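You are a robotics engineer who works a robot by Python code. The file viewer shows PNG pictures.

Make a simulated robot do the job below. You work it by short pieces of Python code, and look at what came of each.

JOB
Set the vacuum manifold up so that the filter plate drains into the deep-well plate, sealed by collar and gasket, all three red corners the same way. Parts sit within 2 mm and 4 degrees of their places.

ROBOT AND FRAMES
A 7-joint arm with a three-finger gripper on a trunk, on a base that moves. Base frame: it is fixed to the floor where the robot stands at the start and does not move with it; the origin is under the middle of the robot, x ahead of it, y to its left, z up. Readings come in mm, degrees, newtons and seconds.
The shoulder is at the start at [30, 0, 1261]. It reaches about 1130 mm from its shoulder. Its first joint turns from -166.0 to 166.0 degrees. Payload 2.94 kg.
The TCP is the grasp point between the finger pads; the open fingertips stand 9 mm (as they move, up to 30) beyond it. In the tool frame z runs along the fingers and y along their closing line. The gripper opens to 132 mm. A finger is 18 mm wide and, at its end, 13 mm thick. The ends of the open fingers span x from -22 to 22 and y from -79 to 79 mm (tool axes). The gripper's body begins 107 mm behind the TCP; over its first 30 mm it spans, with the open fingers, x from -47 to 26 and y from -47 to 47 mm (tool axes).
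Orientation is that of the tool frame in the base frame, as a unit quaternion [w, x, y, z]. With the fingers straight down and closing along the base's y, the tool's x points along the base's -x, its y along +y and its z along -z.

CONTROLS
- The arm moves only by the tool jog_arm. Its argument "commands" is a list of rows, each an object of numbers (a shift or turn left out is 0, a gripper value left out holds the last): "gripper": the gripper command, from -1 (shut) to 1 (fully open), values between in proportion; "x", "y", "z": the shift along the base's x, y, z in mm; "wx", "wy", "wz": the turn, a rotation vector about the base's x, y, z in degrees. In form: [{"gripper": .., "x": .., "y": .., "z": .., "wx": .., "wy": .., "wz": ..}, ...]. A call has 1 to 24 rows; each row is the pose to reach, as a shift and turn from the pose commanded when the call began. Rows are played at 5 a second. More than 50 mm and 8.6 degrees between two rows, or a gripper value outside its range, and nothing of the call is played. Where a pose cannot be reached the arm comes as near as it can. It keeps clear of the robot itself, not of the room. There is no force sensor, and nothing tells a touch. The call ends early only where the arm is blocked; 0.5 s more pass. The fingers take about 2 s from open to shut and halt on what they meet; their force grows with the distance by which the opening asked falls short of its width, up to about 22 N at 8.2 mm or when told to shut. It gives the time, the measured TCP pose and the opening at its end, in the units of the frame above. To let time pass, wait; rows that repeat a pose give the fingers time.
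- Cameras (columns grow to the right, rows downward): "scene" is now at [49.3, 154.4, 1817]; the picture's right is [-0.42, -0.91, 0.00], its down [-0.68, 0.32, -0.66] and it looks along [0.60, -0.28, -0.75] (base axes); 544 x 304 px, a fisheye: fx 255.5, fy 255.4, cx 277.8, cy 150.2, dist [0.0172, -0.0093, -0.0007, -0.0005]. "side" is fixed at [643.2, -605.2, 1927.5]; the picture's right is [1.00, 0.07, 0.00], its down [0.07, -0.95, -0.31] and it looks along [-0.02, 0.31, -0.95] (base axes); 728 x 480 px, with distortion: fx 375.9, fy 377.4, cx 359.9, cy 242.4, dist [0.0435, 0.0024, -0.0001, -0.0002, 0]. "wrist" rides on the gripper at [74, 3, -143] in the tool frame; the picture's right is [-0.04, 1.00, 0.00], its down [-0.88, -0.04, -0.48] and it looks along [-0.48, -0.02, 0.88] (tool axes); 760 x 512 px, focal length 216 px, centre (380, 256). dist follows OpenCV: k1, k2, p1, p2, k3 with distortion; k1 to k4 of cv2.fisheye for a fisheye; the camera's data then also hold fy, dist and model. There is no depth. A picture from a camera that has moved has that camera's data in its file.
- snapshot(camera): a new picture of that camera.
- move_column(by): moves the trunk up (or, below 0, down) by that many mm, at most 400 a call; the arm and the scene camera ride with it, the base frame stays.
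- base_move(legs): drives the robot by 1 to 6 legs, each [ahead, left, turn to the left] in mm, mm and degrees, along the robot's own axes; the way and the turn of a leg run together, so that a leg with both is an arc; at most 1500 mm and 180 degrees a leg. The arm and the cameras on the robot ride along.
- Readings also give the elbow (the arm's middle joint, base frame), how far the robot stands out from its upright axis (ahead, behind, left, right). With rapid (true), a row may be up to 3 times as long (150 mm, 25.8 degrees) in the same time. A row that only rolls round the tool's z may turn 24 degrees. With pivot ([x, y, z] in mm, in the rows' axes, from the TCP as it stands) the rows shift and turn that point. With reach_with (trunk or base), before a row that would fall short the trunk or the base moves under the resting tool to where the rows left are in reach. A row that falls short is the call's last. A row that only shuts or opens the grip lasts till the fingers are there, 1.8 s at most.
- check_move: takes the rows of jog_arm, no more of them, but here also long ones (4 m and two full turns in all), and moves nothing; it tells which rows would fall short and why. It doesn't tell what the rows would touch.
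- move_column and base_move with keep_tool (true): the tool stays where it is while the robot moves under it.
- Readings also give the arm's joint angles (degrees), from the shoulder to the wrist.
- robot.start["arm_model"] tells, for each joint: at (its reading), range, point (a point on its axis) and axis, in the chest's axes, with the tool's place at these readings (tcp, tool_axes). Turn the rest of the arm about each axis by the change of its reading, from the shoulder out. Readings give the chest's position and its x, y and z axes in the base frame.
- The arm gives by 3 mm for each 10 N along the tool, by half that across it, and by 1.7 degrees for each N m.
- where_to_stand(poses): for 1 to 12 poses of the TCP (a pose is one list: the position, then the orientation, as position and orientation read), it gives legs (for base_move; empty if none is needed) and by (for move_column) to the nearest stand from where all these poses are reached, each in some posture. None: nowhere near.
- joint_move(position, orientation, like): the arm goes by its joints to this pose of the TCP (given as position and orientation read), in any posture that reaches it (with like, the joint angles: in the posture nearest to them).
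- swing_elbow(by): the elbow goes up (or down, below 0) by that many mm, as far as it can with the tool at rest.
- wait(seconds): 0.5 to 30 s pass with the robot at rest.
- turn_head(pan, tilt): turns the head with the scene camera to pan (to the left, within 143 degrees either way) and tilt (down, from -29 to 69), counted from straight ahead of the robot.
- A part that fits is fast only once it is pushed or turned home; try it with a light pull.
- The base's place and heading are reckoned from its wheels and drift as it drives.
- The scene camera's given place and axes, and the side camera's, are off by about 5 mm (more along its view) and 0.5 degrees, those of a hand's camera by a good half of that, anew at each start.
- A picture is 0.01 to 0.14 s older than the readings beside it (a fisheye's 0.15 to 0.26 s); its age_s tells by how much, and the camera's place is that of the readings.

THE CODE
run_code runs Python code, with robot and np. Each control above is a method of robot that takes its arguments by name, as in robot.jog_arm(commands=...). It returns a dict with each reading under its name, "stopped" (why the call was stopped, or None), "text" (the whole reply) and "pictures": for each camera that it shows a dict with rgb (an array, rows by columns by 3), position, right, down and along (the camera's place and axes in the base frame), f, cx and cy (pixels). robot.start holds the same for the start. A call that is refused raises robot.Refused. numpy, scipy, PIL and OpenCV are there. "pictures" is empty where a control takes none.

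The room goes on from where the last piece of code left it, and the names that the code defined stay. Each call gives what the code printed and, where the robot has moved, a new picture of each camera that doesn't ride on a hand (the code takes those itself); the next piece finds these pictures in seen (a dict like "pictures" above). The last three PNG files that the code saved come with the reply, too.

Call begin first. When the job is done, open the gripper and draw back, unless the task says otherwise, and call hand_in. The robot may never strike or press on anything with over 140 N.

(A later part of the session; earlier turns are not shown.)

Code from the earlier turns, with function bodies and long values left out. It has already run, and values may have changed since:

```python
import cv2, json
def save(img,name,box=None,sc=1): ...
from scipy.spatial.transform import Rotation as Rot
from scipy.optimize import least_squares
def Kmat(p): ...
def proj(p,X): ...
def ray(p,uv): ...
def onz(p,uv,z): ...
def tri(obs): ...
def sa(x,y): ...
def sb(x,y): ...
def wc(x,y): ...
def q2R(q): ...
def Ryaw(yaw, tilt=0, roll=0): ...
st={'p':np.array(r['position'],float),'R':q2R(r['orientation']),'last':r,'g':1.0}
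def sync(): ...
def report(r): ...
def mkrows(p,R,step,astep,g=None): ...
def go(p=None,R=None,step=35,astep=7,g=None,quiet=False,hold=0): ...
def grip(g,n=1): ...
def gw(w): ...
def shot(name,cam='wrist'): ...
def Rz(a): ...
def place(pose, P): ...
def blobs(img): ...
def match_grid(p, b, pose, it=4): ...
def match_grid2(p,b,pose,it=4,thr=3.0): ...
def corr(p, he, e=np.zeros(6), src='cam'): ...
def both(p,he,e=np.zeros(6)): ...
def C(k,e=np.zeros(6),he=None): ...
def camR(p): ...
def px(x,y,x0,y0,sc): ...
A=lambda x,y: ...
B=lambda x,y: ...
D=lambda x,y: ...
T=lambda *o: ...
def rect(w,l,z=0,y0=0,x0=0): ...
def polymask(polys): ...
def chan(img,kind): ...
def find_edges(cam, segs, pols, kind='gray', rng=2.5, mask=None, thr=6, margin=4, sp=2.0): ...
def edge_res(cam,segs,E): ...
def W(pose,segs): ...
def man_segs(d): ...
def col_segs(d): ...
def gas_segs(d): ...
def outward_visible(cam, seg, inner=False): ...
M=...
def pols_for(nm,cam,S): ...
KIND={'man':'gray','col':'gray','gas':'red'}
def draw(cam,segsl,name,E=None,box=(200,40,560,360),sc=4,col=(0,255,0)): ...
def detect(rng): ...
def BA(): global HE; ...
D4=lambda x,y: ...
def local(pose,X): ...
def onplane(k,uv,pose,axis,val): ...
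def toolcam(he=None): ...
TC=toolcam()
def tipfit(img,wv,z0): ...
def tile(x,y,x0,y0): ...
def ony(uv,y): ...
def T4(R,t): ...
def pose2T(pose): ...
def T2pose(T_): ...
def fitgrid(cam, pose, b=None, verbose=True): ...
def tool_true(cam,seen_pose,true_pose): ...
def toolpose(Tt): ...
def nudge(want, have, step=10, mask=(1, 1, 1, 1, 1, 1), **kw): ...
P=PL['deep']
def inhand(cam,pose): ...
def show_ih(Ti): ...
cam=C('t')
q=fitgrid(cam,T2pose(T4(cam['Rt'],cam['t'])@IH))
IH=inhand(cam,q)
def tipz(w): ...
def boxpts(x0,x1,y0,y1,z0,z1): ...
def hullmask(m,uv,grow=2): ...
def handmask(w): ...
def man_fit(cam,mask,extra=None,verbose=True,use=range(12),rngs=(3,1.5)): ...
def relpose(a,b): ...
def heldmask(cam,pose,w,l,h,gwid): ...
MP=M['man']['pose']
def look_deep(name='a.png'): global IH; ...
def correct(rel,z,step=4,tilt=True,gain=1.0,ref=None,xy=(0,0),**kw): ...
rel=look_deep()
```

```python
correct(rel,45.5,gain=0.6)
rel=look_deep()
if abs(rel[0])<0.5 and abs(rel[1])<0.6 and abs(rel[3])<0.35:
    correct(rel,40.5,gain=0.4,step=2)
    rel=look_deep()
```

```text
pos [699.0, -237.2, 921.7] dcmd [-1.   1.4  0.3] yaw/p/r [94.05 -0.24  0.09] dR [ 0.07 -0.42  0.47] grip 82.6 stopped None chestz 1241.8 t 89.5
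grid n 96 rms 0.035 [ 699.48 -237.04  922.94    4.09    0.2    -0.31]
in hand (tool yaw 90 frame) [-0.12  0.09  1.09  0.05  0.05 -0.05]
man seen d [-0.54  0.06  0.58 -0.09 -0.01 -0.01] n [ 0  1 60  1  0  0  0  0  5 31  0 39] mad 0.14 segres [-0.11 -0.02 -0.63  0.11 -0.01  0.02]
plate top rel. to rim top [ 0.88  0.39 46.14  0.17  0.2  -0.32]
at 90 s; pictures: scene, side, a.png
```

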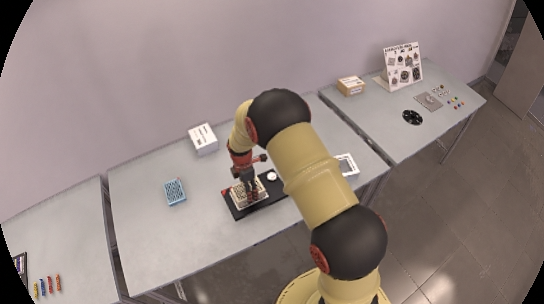

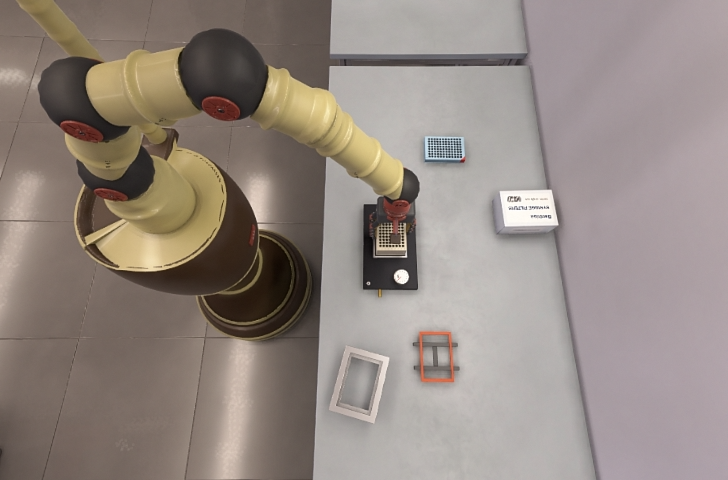

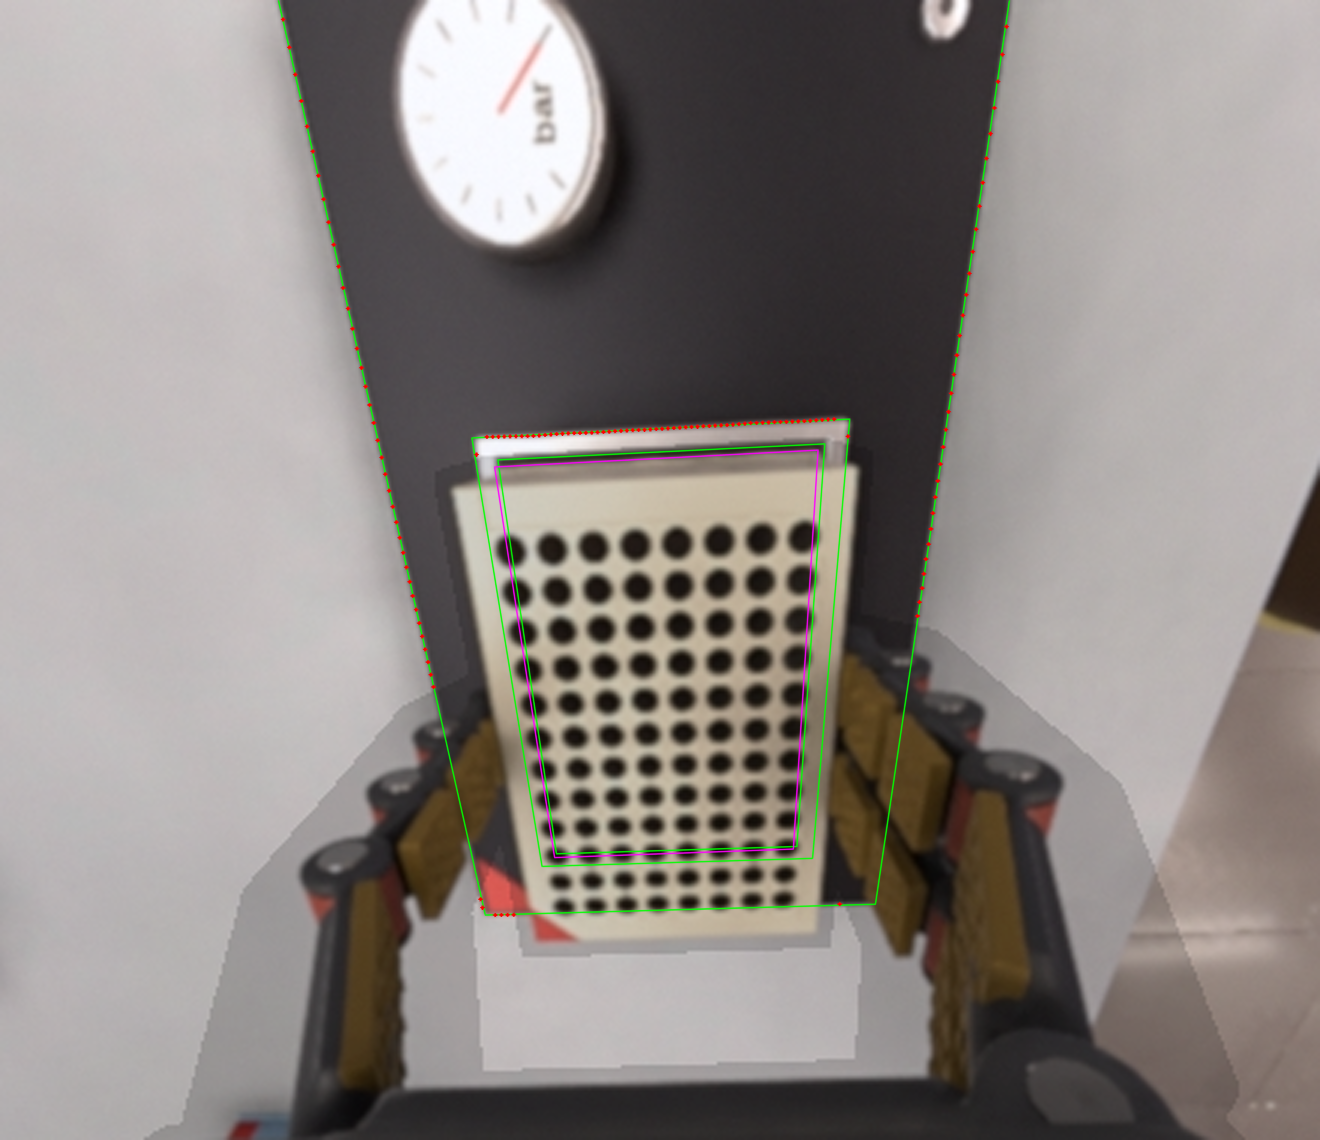

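```python
def bottom(rel,h): 
    b=place(rel,np.array([[0,0,-h]]))[0]; return np.r_[b[:2],rel[2:]]
def shift(rel,z,h,step=3,gain=1.0,xy=(0,0),ref=None):
    ref=MP if ref is None else ref; b=bottom(rel,h)
    return go(st['p']+Rz(ref[3]).apply([gain*(xy[0]-b[0]),gain*(xy[1]-b[1]),z-rel[2]]),step=step,hold=3)
for i in range(3):
    shift(rel,45.7,44,gain=0.8); rel=look_deep(); b=bottom(rel,44); print('bottom',b)
    if abs(b[0])<0.35 and abs(b[1])<0.4: break
```

```text
pos [698.5, -238.8, 921.0] dcmd [-0.6  0.3  0. ] yaw/p/r [94.05 -0.16  0.17] dR [ 0.15 -0.34  0.47] grip 82.6 stopped None chestz 1241.8 t 90.4
grid n 96 rms 0.034 [ 698.32 -238.22  922.53    4.14    0.28   -0.25]
in hand (tool yaw 90 frame) [-0.12  0.09  1.09  0.05  0.06 -0.05]
man seen d [ 0.03 -0.12  1.   -0.07 -0.01 -0.01] n [ 0  1 60  1  0  0  0  0  6 31  0 38] mad 0.15 segres [-0.18  0.03 -0.66  0.2   0.01  0.06]
plate top rel. to rim top [-0.91 -0.49 45.32  0.19  0.27 -0.26]
bottom [-0.71 -0.28 45.32  0.19  0.27 -0.26]
pos [699.6, -236.5, 921.8] dcmd [-0.1  2.3  0.4] yaw/p/r [94.05 -0.24  0.09] dR [ 0.07 -0.42  0.47] grip 82.6 stopped None chestz 1241.8 t 91.4
grid n 96 rms 0.034 [ 699.3  -236.64  922.69    4.15    0.21   -0.27]
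in hand (tool yaw 90 frame) [-0.12  0.09  1.09  0.05  0.06 -0.05]
man seen d [ 0.05  0.56  0.33 -0.06 -0.02 -0.01] n [ 0  1 60  1  0  0  0  0  6 31  0 38] mad 0.13 segres [-0.13 -0.01 -0.57  0.06 -0.01  0.03]
plate top rel. to rim top [ 0.11  0.35 46.15  0.2   0.21 -0.27]
bottom [ 0.32  0.51 46.15  0.2   0.21 -0.27]
pos [699.6, -236.5, 921.9] dcmd [0.1 2.7 1. ] yaw/p/r [94.05 -0.16  0.17] dR [ 0.15 -0.34  0.47] grip 82.6 stopped None chestz 1241.8 t 92.3
grid n 96 rms 0.034 [ 699.35 -236.65  922.78    4.15    0.24   -0.22]
in hand (tool yaw 90 frame) [-0.12  0.09  1.09  0.05  0.06 -0.05]
man seen d [ 0.37  0.83  0.39 -0.06 -0.01 -0.01] n [ 0  1 60  1  0  0  0  0  6 31  0 39] mad 0.15 segres [-0.36 -0.02 -0.61  0.08  0.01  0.04]
plate top rel. to rim top [-0.18  0.08 46.18  0.2   0.24 -0.23]
bottom [-0.01  0.27 46.18  0.2   0.24 -0.23]
at 92 s; pictures: scene, side, a.png
```

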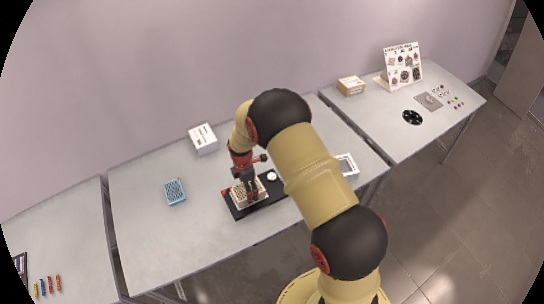

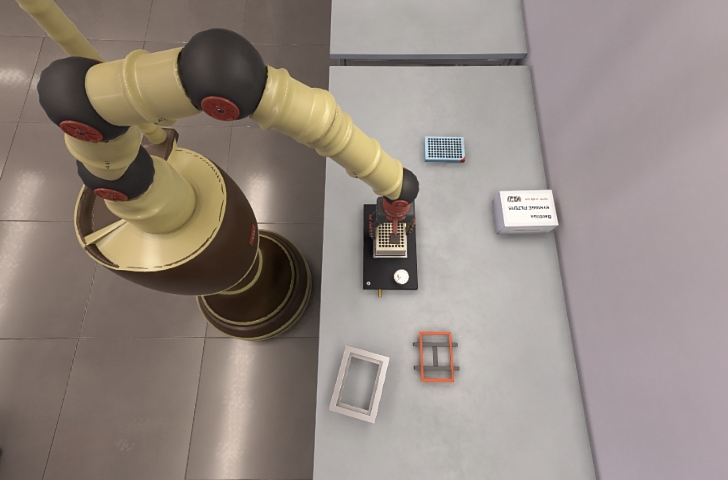

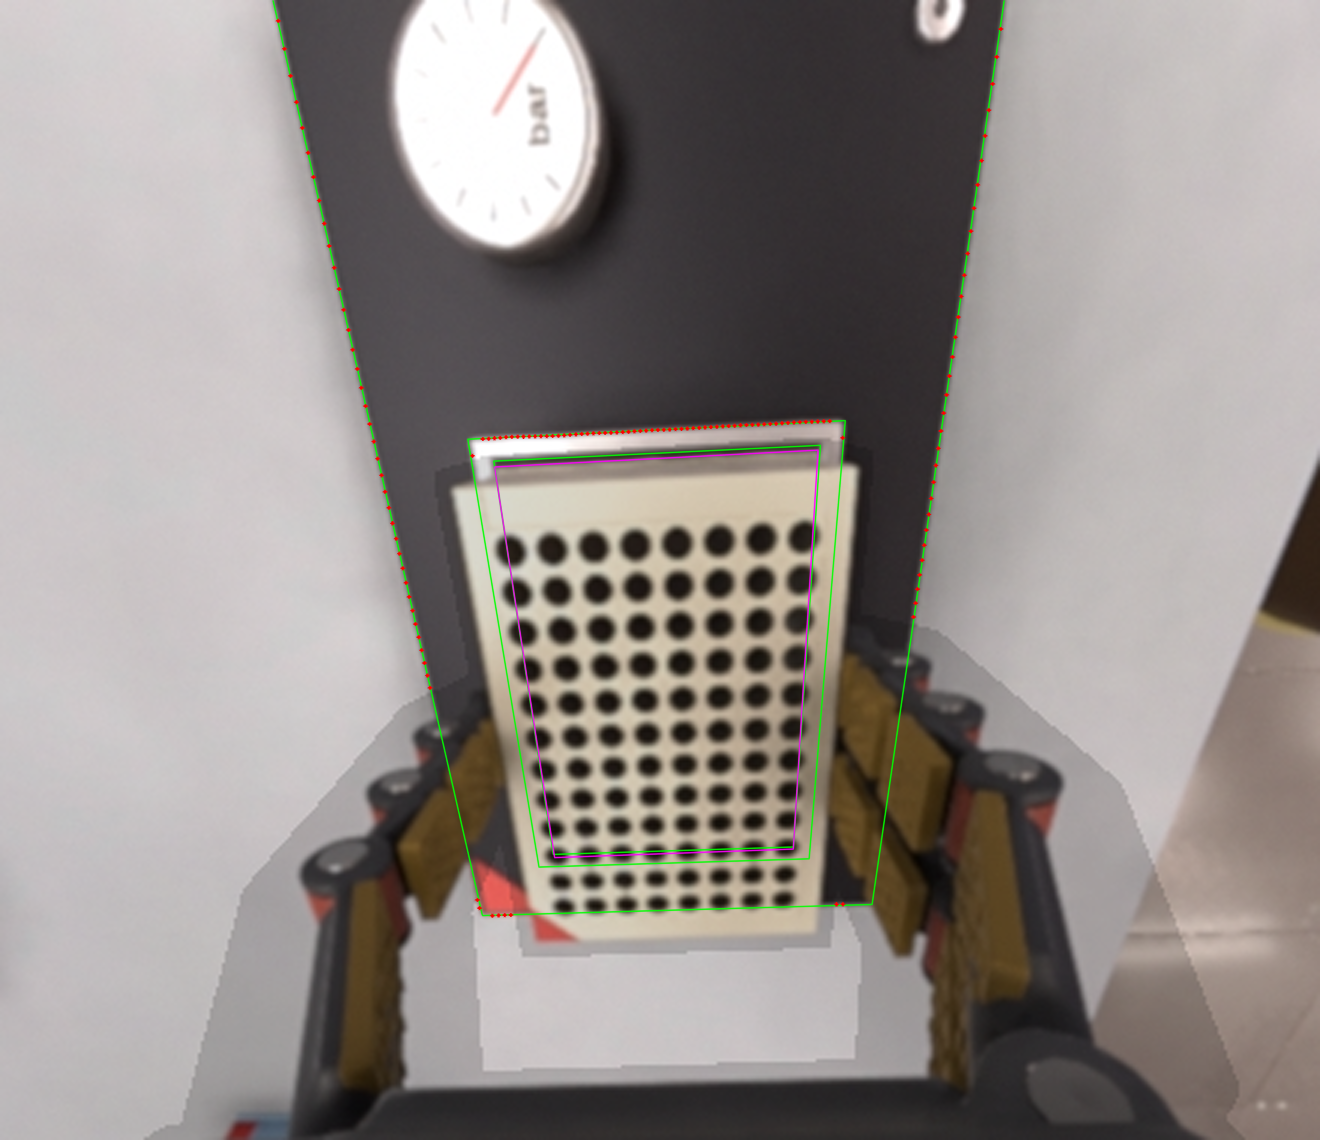

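```python
go(st['p']+[0,0,-5],step=1.5,hold=2); rel=look_deep(); print('bottom',bottom(rel,44))
if rel[2]<42.3:
    go(st['p']+[0,0,-4],step=1.5,hold=2); rel=look_deep(); print('bottom',bottom(rel,44))
```

```text
pos [699.4, -238.2, 915.9] dcmd [-0.1  1.  -0. ] yaw/p/r [94.05 -0.16  0.17] dR [ 0.15 -0.34  0.47] grip 82.6 stopped None chestz 1241.8 t 93.6
grid n 96 rms 0.034 [ 700.26 -236.84  917.43    4.14    0.25   -0.2 ]
in hand (tool yaw 90 frame) [-0.12  0.09  1.08  0.05  0.06 -0.05]
man seen d [ 0.87  0.99  1.14 -0.06 -0.02 -0.02] n [ 0  1 60  1  0  0  0  0  7 30  0 38] mad 0.16 segres [-0.23  0.01 -0.56  0.14 -0.02  0.07]
plate top rel. to rim top [ 0.2  -0.3  40.08  0.18  0.26 -0.2 ]
bottom [ 0.36 -0.1  40.08  0.18  0.26 -0.2 ]
pos [699.2, -238.2, 914.1] dcmd [-0.3  1.   2.2] yaw/p/r [93.97  0.   -0.  ] dR [-0.02 -0.18  0.39] grip 82.6 stopped None chestz 1239.7 t 94.7
grid n 96 rms 0.036 [ 699.21 -237.51  915.24    4.09    0.04   -0.04]
in hand (tool yaw 90 frame) [-0.11  0.09  1.1   0.05  0.03 -0.04]
man seen d [ 0.    0.66  1.05 -0.09  0.   -0.01] n [ 0  1 60  1  0  0  0  0  7 30  0 37] mad 0.16 segres [-0.19  0.03 -0.69  0.34  0.03  0.07]
plate top rel. to rim top [-0.01 -0.6  37.97  0.15  0.04 -0.03]
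bottom [ 0.01 -0.58 37.97  0.15  0.04 -0.03]
at 95 s; pictures: scene, side, a.png
```

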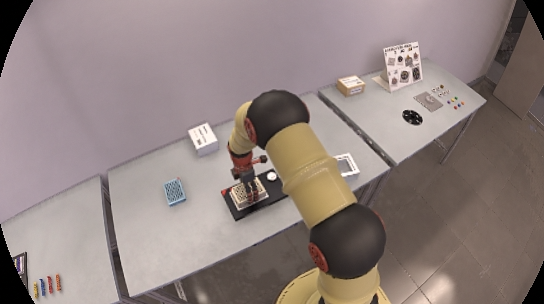

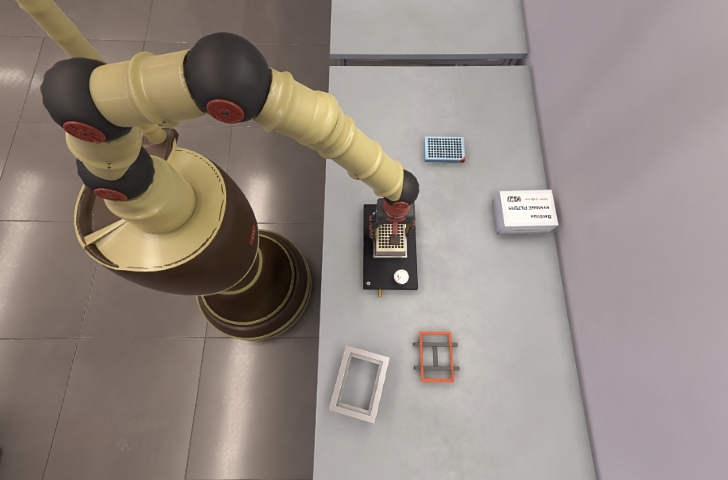

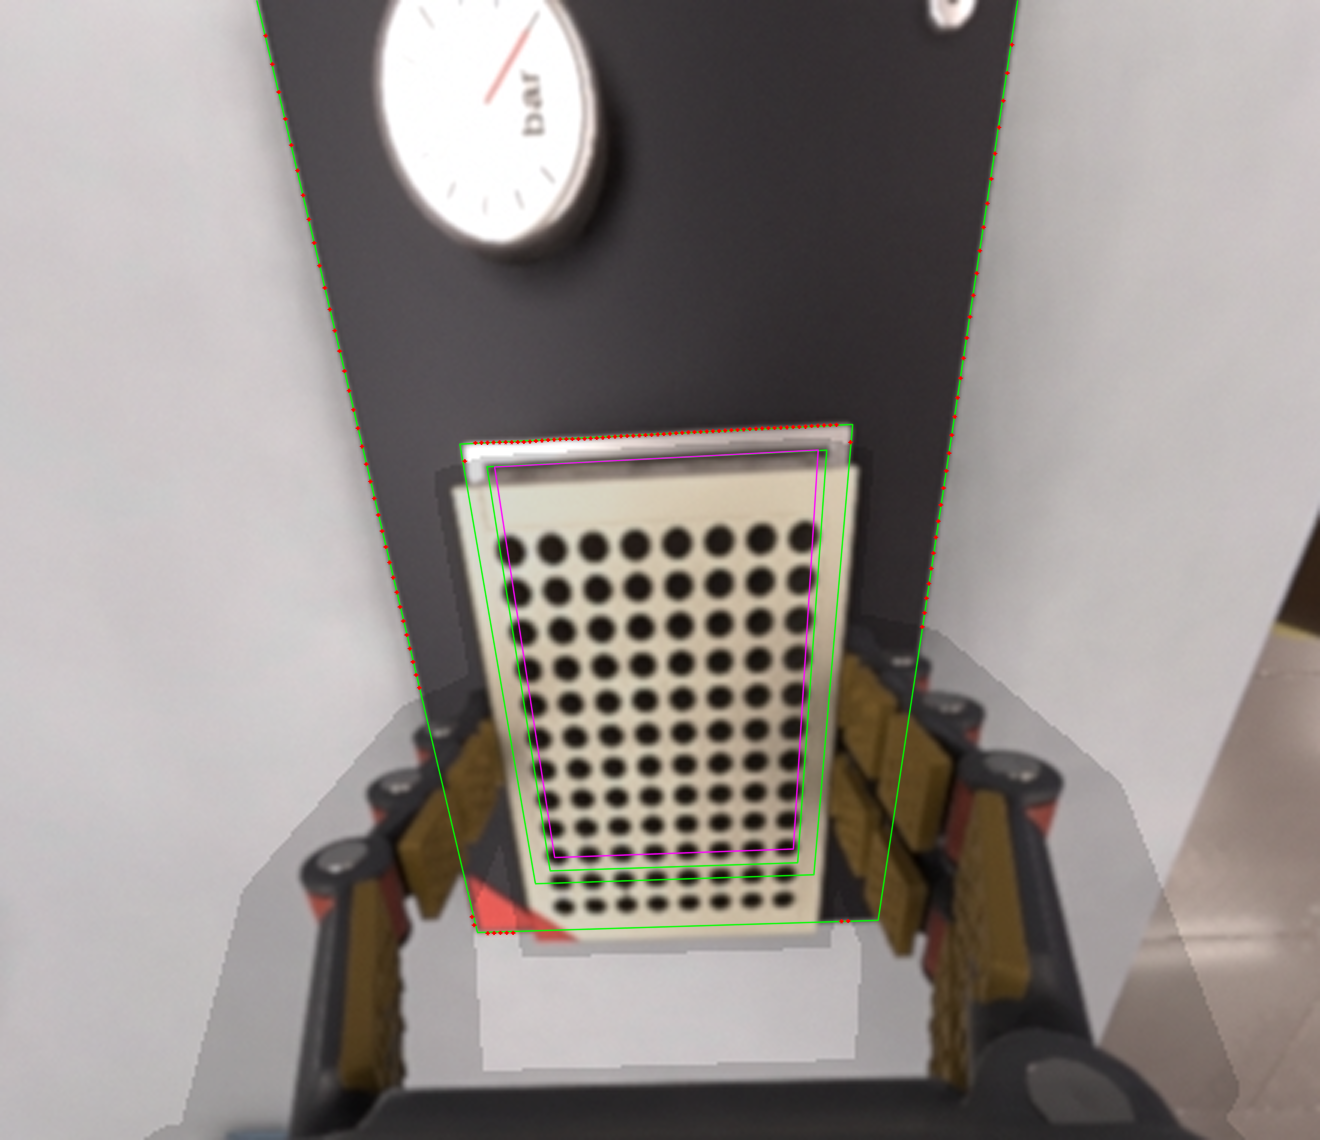

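```python
go(st['p']+[0,0,-1],hold=2); rel=look_deep()
go(st['p']+[0,0,2],hold=2); rel=look_deep()
grip(gw(88)); grip(gw(106)); 
go(st['p']+[0,0,45],step=12,hold=1)
p=shot('t'); cam=C('t'); q=fitgrid(cam,[MP[0],MP[1],914.5,MP[3]]); m=heldmask(cam,q,85.5,128,44,p['gw']); mp,E=man_fit(cam,m); print(relpose(mp,q))
save(cam['rgb'],'a.png',(200,40,560,360),4)
```

```text
pos [699.3, -238.2, 914.1] dcmd [-0.2  1.   3.2] yaw/p/r [93.97  0.   -0.  ] dR [-0.02 -0.18  0.39] grip 82.6 stopped None chestz 1239.7 t 95.4
grid n 96 rms 0.037 [ 699.24 -237.52  915.24    4.08    0.04   -0.03]
in hand (tool yaw 90 frame) [-0.12  0.09  1.11  0.05  0.02 -0.03]
man seen d [ 0.03  0.65  1.05 -0.08  0.   -0.02] n [ 0  1 60  1  0  0  0  0  7 30  0 37] mad 0.17 segres [-0.17  0.02 -0.7   0.35  0.04  0.08]
plate top rel. to rim top [-0.   -0.61 37.97  0.15  0.04 -0.02]
pos [698.7, -238.5, 914.2] dcmd [-0.8  0.7  1.3] yaw/p/r [93.97 -0.16  0.01] dR [-0.01 -0.34  0.39] grip 82.6 stopped None chestz 1239.6 t 96.1
grid n 96 rms 0.034 [ 698.99 -237.2   915.23    4.09    0.04   -0.18]
in hand (tool yaw 90 frame) [-0.11  0.09  1.1   0.05  0.02 -0.04]
man seen d [ 0.22  1.29  0.99 -0.04  0.   -0.02] n [ 0  1 60  1  0  0  0  0  8 30  0 35] mad 0.18 segres [-0.28 -0.01 -0.69  0.34 -0.02  0.08]
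plate top rel. to rim top [-0.46 -0.9  38.03  0.11  0.03 -0.17]
pos [699.0, -238.2, 913.8] dcmd [-0.5  1.   0.9] yaw/p/r [93.97 -0.08 -0.08] dR [-0.09 -0.26  0.39] grip 88.1 stopped None chestz 1239.7 t 97.1
pos [698.8, -237.8, 914.1] dcmd [-0.7  1.4  1.2] yaw/p/r [93.97 -0.08 -0.08] dR [-0.09 -0.26  0.39] grip 105.8 stopped None chestz 1239.7 t 98.1
pos [697.7, -237.1, 958.2] dcmd [-1.8  2.1  0.3] yaw/p/r [93.97 -0.08 -0.08] dR [-0.09 -0.26  0.39] grip 105.8 stopped None chestz 1239.6 t 99.5
grid n 96 rms 0.035 [ 698.57 -237.77  914.59    4.06    0.03    0.02]
man seen d [-0.28  0.66  0.27 -0.15 -0.02 -0.04] n [ 0  0 52  1  0  0  0  0 13 40 52 50] mad 0.13 segres [-0.05 -0.42  0.36 -0.01  0.02  0.  ]
[-0.36 -0.86 38.11  0.2   0.05  0.05]
at 99 s; pictures: scene, side, a.png
```

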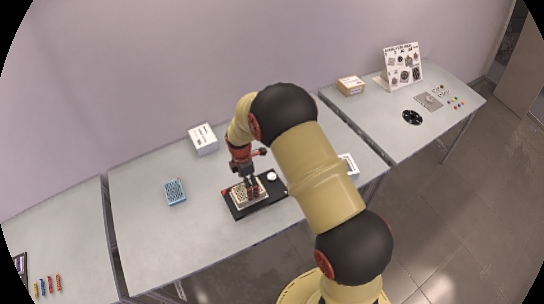

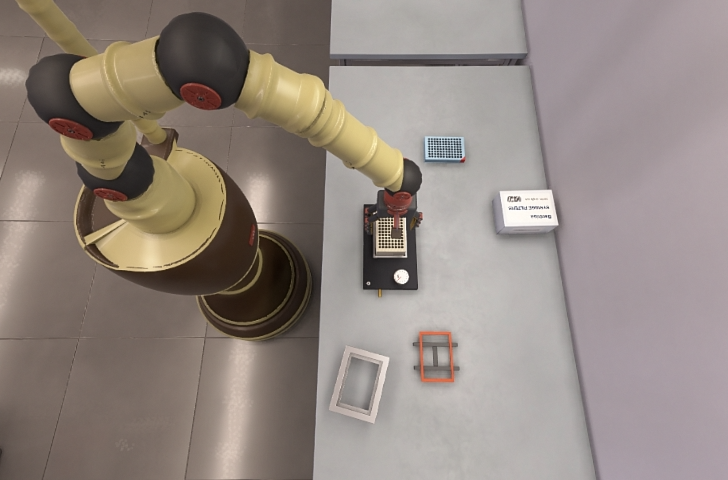

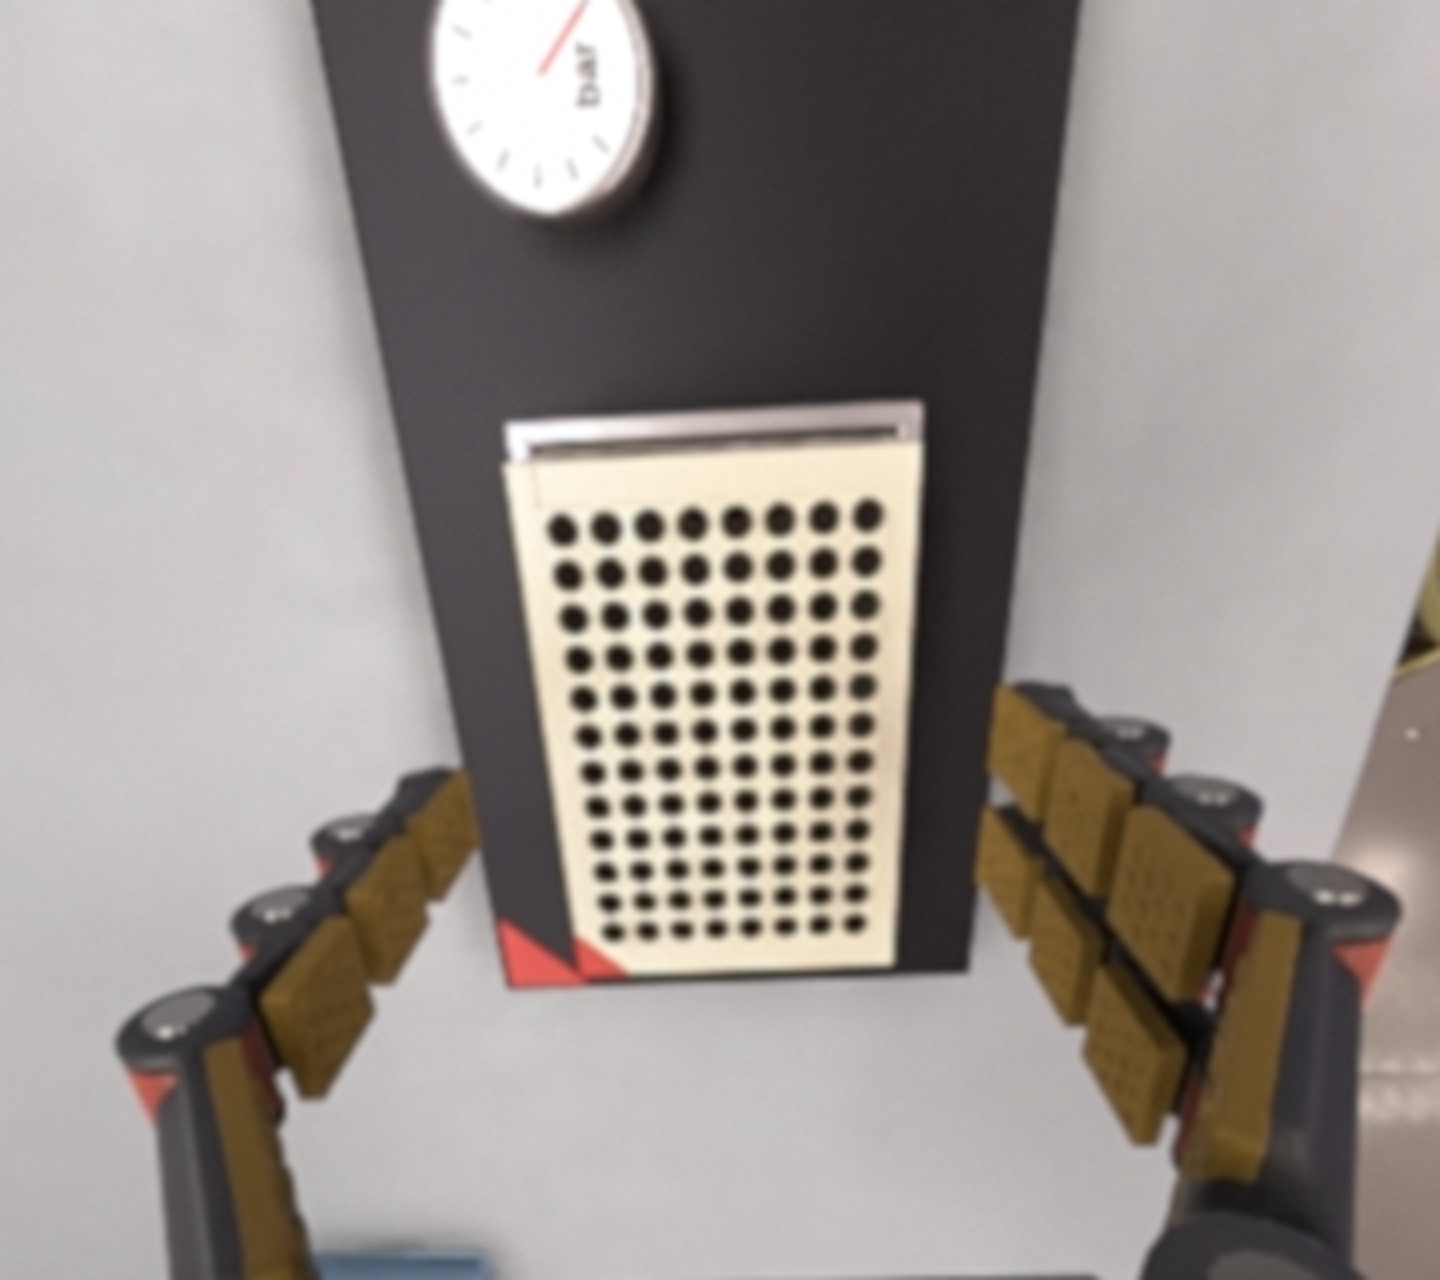

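```python
go([MP[0],MP[1]-40,975],Ryaw(94),g=1); shot('n1')
go([MP[0]-40,MP[1],965],Ryaw(4,-15)); shot('n2')
go([MP[0],MP[1]+40,975],Ryaw(-86)); shot('n3')
for k,fn in [('n1','a.png'),('n2','b.png'),('n3','c.png')]:
    cam=C(k); q=fitgrid(cam,[MP[0],MP[1],914.5,MP[3]]); m=heldmask(cam,q,85.5,128,44,132); mp,E=man_fit(cam,m); print(k,relpose(mp,q))
    draw(cam,[],fn,None,box=(240,110,520,340),sc=5)
```

```text
pos [698.7, -275.9, 975.4] dcmd [-0.5  1.7  0.4] yaw/p/r [94.46  0.01  0.16] dR [0.16 0.01 0.46] grip 132.0 stopped None chestz 1239.6 t 100.5
pos [658.9, -235.6, 967.1] dcmd [-0.3  2.   2.1] yaw/p/r [  4.25 -14.81   0.67] dR [-0.43  0.15  0.11] grip 132.0 stopped None chestz 1240.7 t 103.6
pos [698.3, -195.8, 976.2] dcmd [-0.9  1.8  1.2] yaw/p/r [-85.87   0.07  -0.25] dR [-0.25  0.07  0.13] grip 132.0 stopped None chestz 1240.6 t 106.7
grid n 96 rms 0.04 [ 699.11 -237.49  914.19    4.04   -0.11   -0.02]
man seen d [ 0.28  0.82 -0.35 -0.19 -0.01 -0.03] n [ 0  1 45  1  0  0  0  0 12 60 60 60] mad 0.16 segres [ 0.34  0.05 -0.13  0.07 -0.   -0.03  0.01]
n1 [-0.38 -0.74 38.33  0.21 -0.09  0.02]
grid n 96 rms 0.043 [ 699.25 -238.76  914.46    4.16   -0.04    0.06]
man seen d [ 0.62 -0.88  0.06 -0.02 -0.01  0.03] n [ 2 51  2  0  0  0  0  0 58  0 40 10] mad 0.22 segres [ 0.06  0.03 -0.05 -0.01 -0.02 -0.07]
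n2 [-0.58 -0.28 38.19  0.17 -0.03  0.03]
grid n 96 rms 0.038 [ 698.17 -238.47  915.07    4.09    0.02   -0.05]
man seen d [-0.47 -0.6   0.25 -0.13  0.01 -0.01] n [44  2  0  2  0  0  0  0  0 60 34 60] mad 0.11 segres [ 0.01  0.48 -0.45 -0.03  0.04 -0.05]
n3 [-0.55 -0.26 38.61  0.2   0.   -0.04]
at 107 s; pictures: scene, side, a.png, b.png, c.png
```

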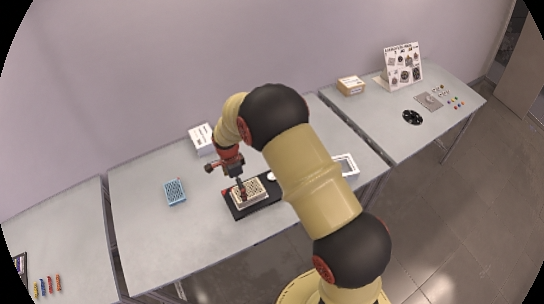

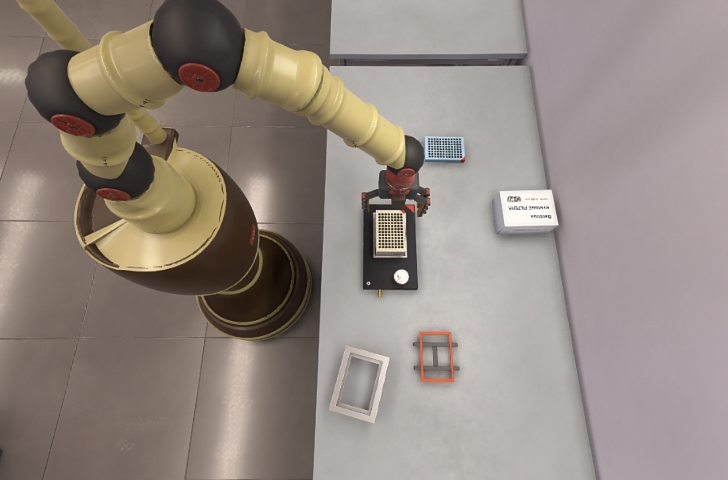

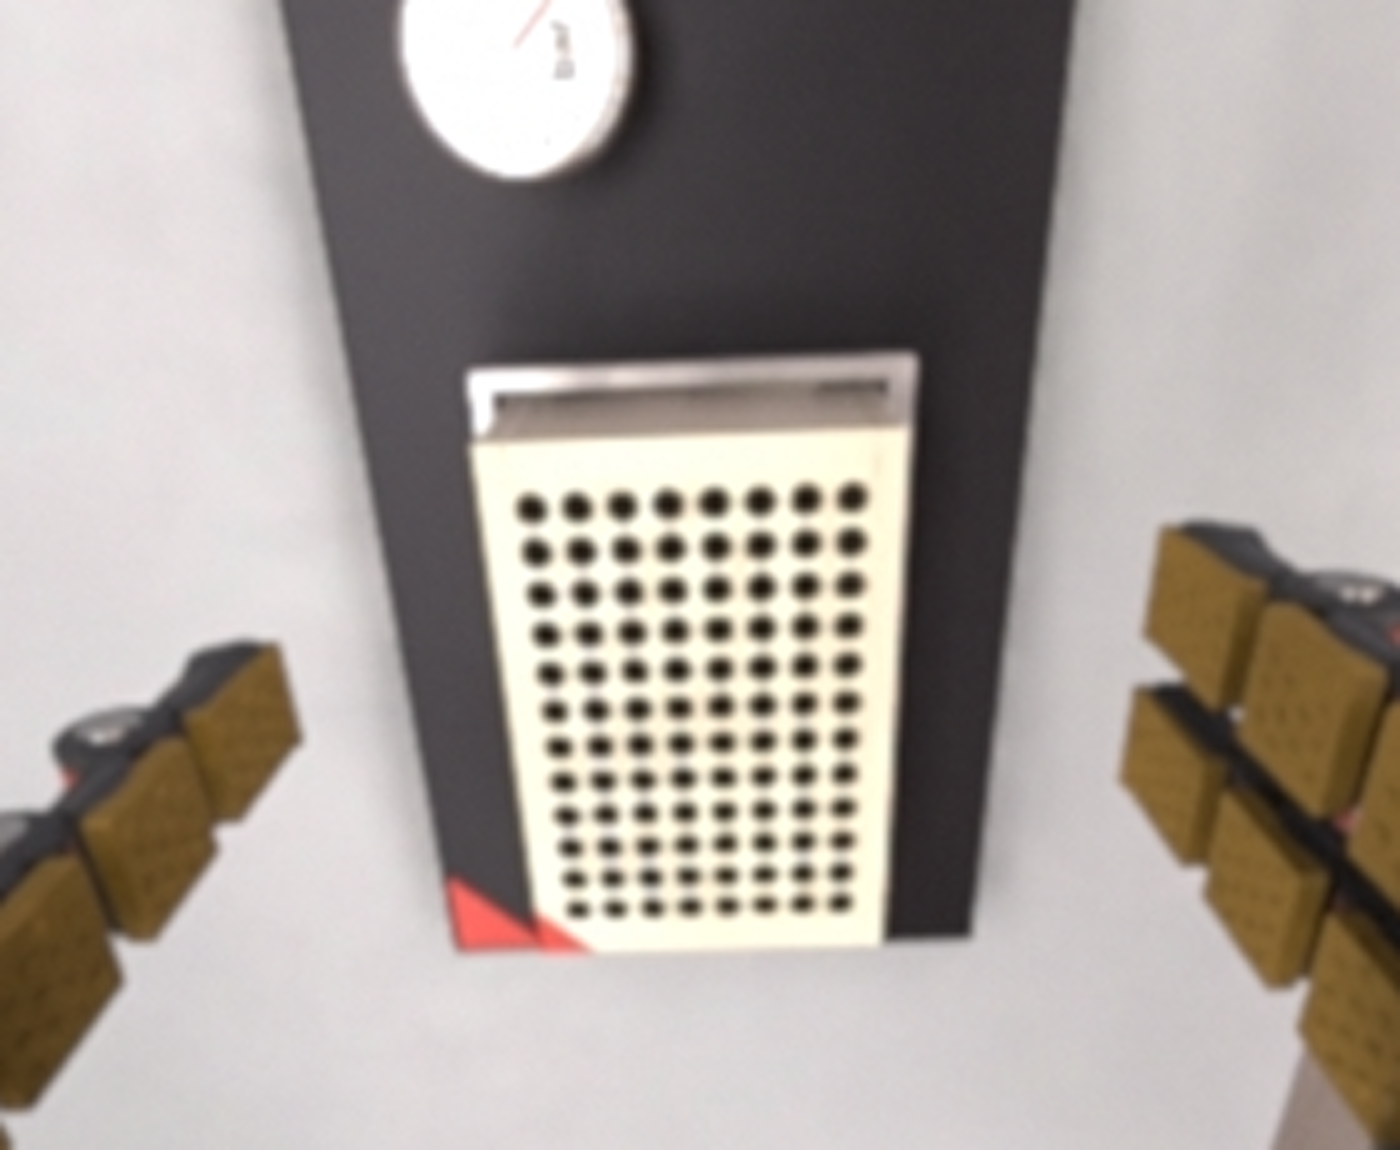

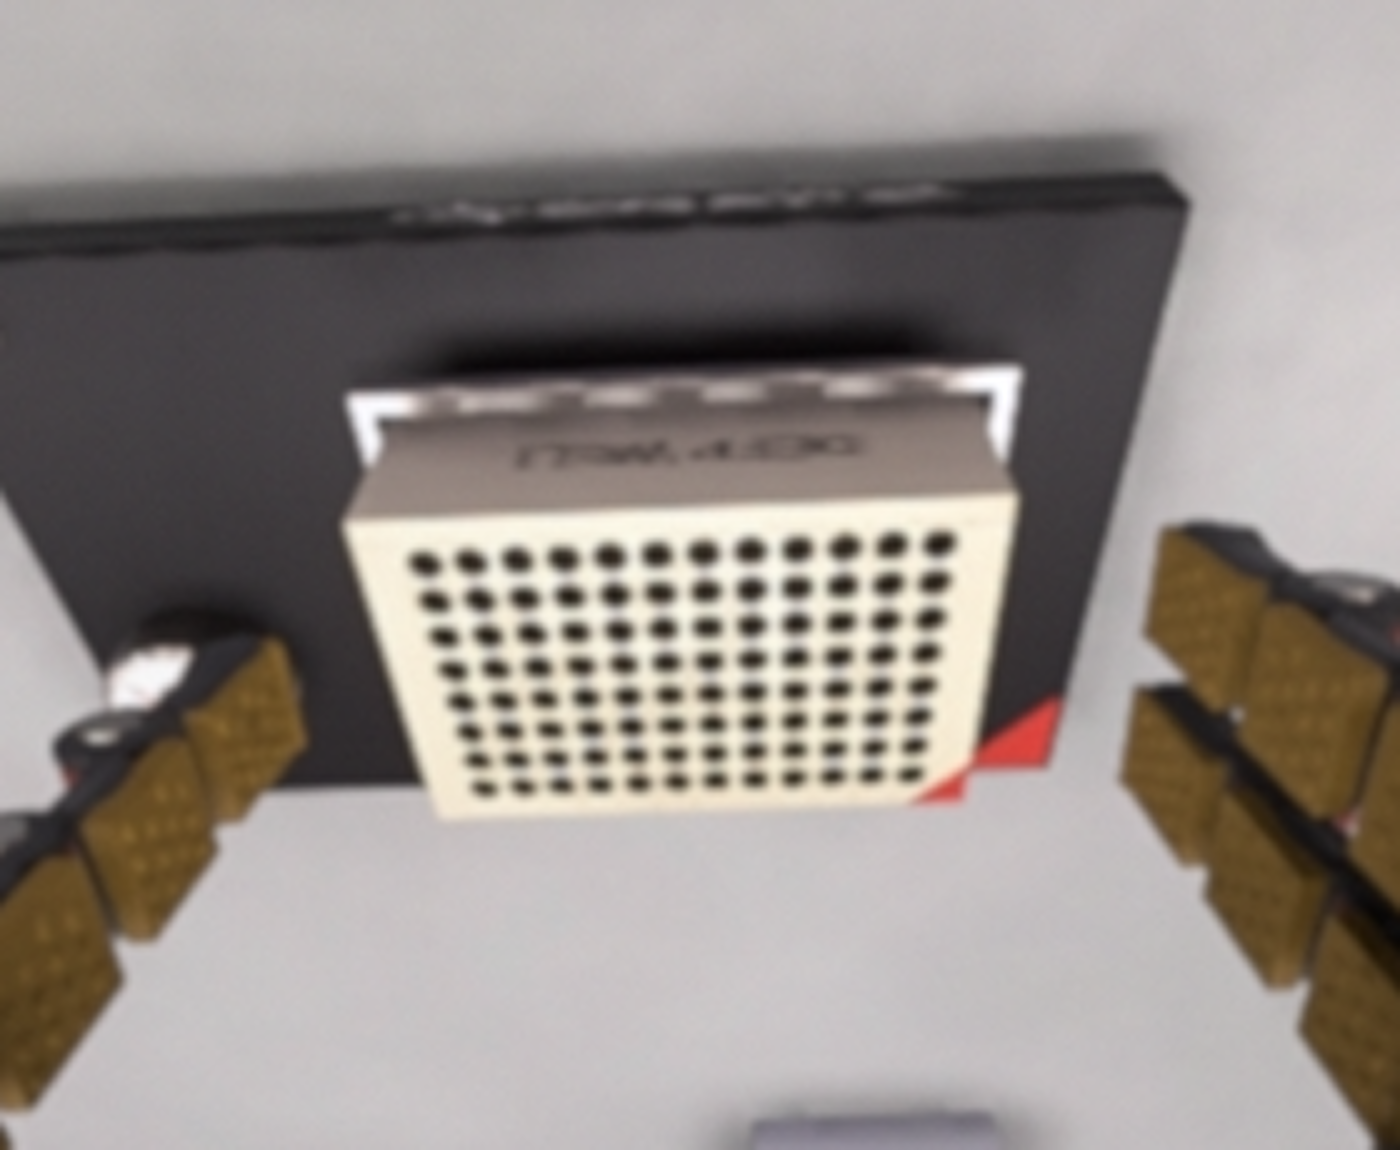

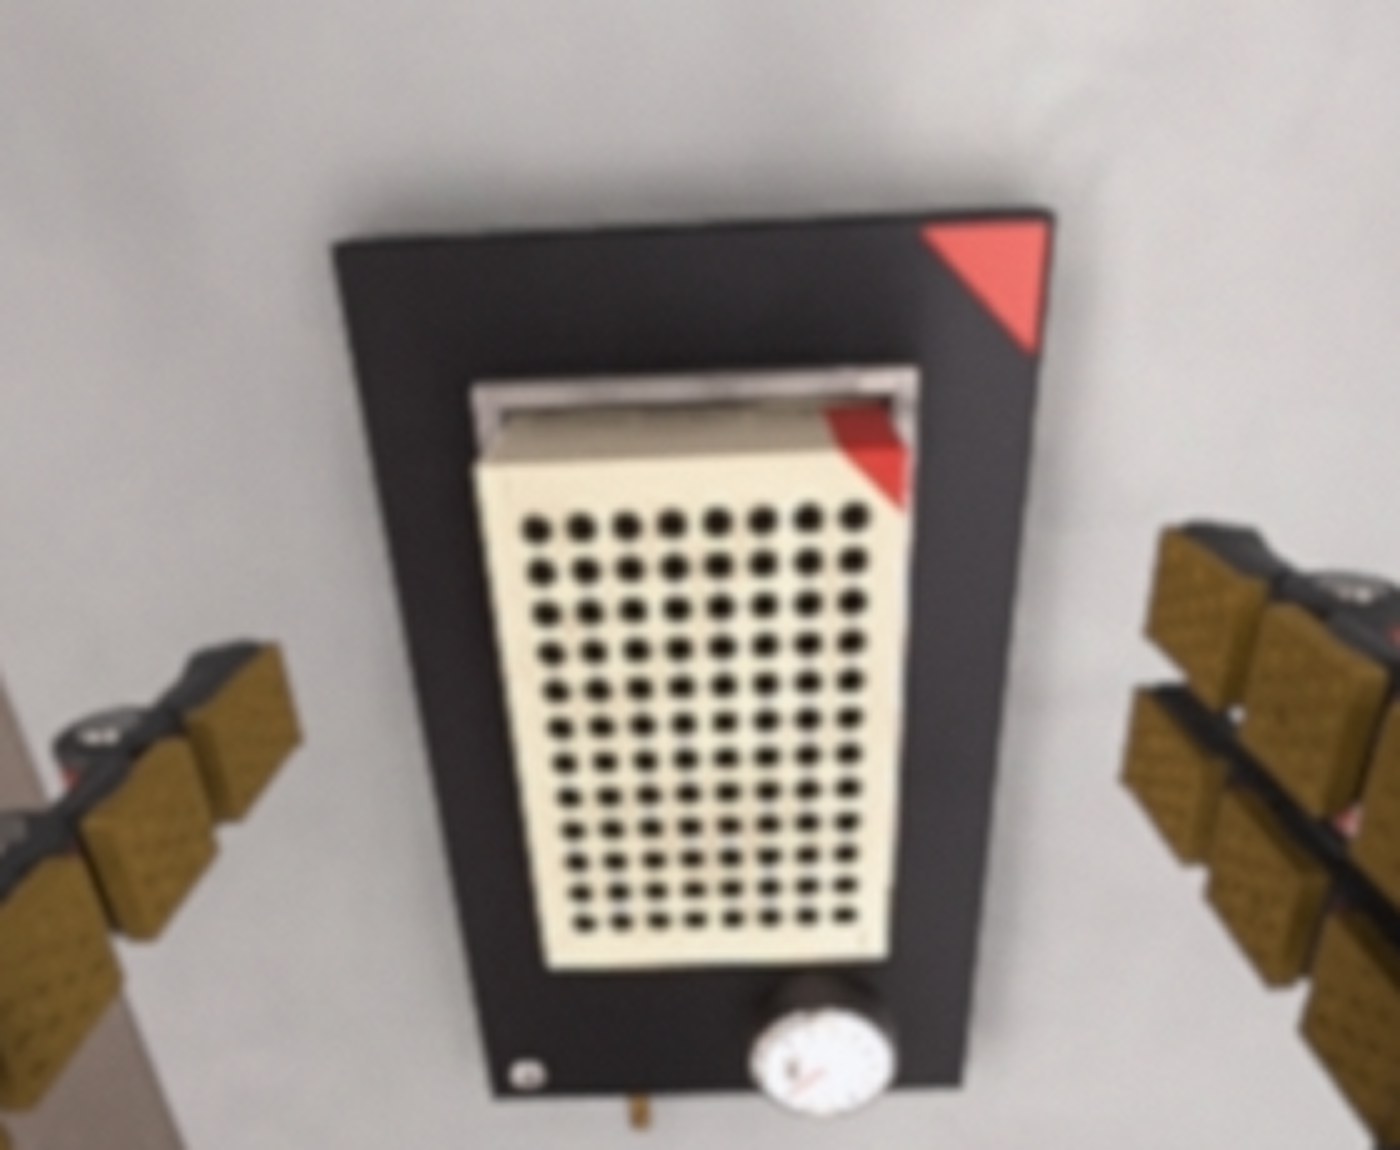

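```python
DREL=np.array([-0.48,-0.48,38.3,0.19,0,0])
def obj_fit(cam,nm,pose0,mask,prior=(2,2,2,.5,.15,.15),rngs=(3,1.5),use=None,verbose=True,thr=6):
    pose=np.r_[pose0,0,0][:6].astype(float); p0=pose.copy(); L=M[nm]['segs'](M[nm]['d'])
    for rng in rngs:
        S=W(pose,L); pol=pols_for(nm,cam,S)
        if use is not None: pol=[pl if i in use else None for i,pl in enumerate(pol)]
        E=find_edges(cam,S,pol,KIND[nm],rng,mask,thr=thr)
        def f(v):
            r_=edge_res(cam,W(v,L),E); return np.r_[np.sign(r_)*np.sqrt(np.log1p((r_/0.4)**2))*0.5,(v-p0)/np.array(prior)]
        pose=least_squares(f,pose).x
    r_=edge_res(cam,W(pose,L),E)
    if verbose: print(nm,'seen d',pose-p0,'n',np.bincount(E[:,0].astype(int),minlength=len(L)),'mad',round(np.median(np.abs(r_))*1.48,2),'segres',np.array([np.median(r_[E[:,0]==i]) for i in np.unique(E[:,0])]))
    return pose,E
CP=M['col']['pose']
go([680,-350,1010],Ryaw(0))
go([CP[0],CP[1],1000],Ryaw(90+CP[3]-0.3))
go([CP[0],CP[1],935],step=15,hold=2)
p=shot('t'); cam=C('t'); q,E=obj_fit(cam,'col',CP,handmask(132)); h=toolpose(tool_true(cam,q,CP)); print(h,CP)
draw(cam,[W(q,col_segs(M['col']['d']))],'a.png',E,sc=3)
```

```text
pos [680.0, -349.0, 1010.2] dcmd [0.  1.  0.2] yaw/p/r [ 0.23 -0.12 -0.23] dR [-0.23 -0.11  0.23] grip 132.0 stopped None chestz 1240.2 t 110.3
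pos [641.5, -649.4, 997.9] dcmd [-0.9  0.4 -2.1] yaw/p/r [79.29 -0.35  0.29] dR [ 0.29 -0.35  0.57] grip 132.0 stopped None chestz 1241.6 t 113.4
pos [642.2, -649.4, 935.5] dcmd [-0.2  0.4  0.5] yaw/p/r [79.13 -0.26  0.22] dR [ 0.22 -0.27  0.41] grip 132.0 stopped None chestz 1239.7 t 115.8
col seen d [ 0.68 -0.7  -0.24  0.14  0.24 -0.03] n [40 21 60 57 43 60 60 60 36 30 47 59] mad 0.31 segres [ 0.28  0.09 -0.36 -0.47 -0.07 -0.17  0.28  0.19  0.14  0.05  0.34  0.05]
[ 641.4  -647.89  935.79   78.97    0.04   -0.2 ] [ 642.42 -649.75  909.57  -10.99]
at 116 s; pictures: scene, side, a.png
```

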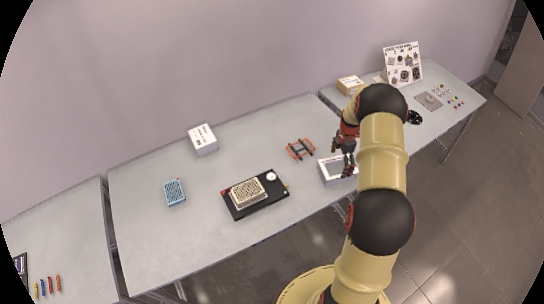

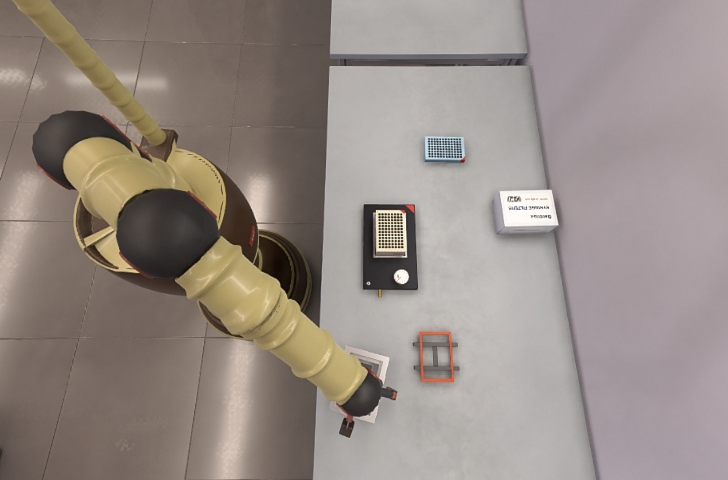

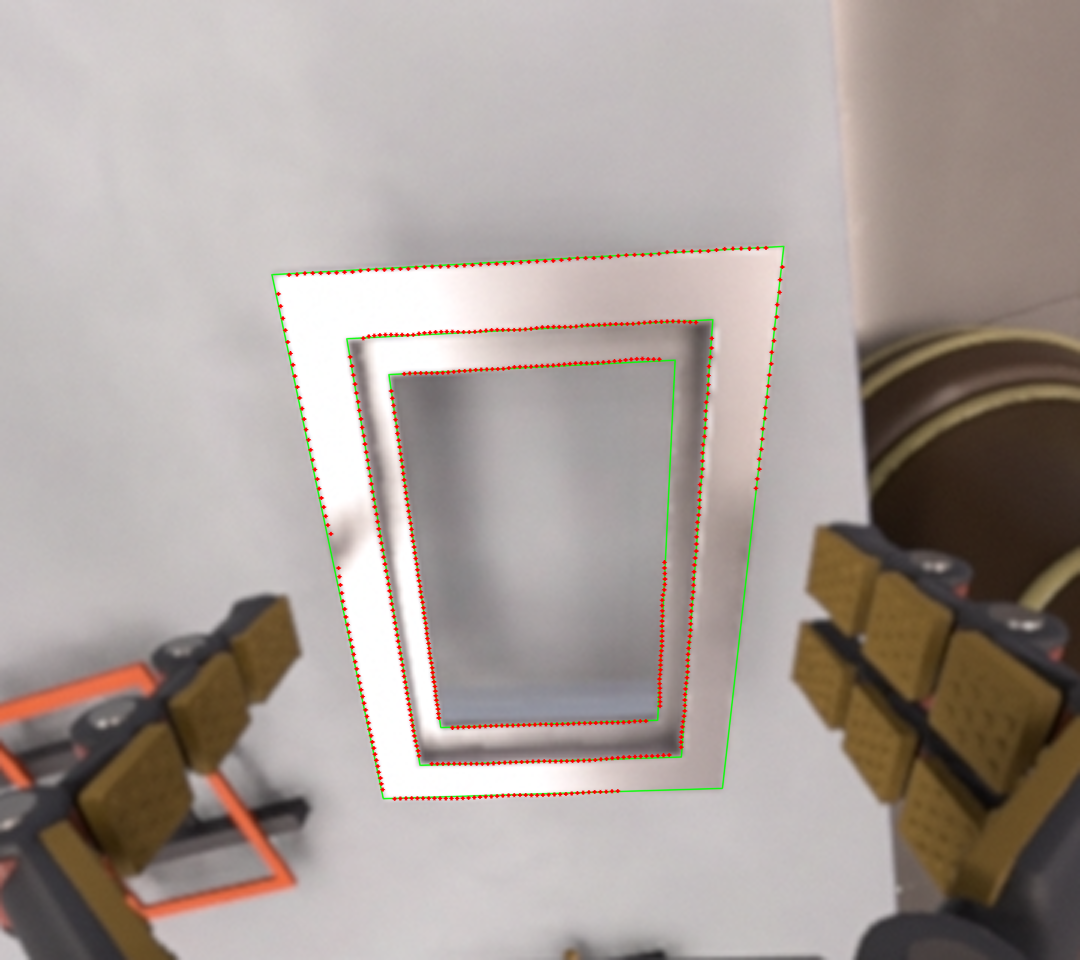

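```python
want=[CP[0],CP[1],897,90+CP[3]]
nudge(want,h,step=8,mask=(1,1,1,1,0,0),hold=2)
p=shot('t'); cam=C('t'); q,E=obj_fit(cam,'col',CP,handmask(132)); h=toolpose(tool_true(cam,q,CP)); print(h,CP)
draw(cam,[W(q,col_segs(M['col']['d']))],'a.png',E,box=(180,40,580,380),sc=3)
```

```text
pos [642.9, -650.9, 895.7] dcmd [-0.5  0.7 -0.5] yaw/p/r [79.13 -0.26  0.22] dR [ 0.22 -0.27  0.37] grip 132.0 stopped None chestz 1239.7 t 117.5
col seen d [ 0.77 -1.25 -0.46  0.06  0.14 -0.03] n [40 18 60 49 51 60 60 60 42 27 39 60] mad 0.28 segres [ 0.27  0.1  -0.51 -0.81 -0.06 -0.16  0.27  0.03  0.03 -0.06  0.17  0.08]
[ 642.98 -649.35  896.57   79.04    0.09   -0.21] [ 642.42 -649.75  909.57  -10.99]
at 118 s; pictures: scene, side, a.png
```

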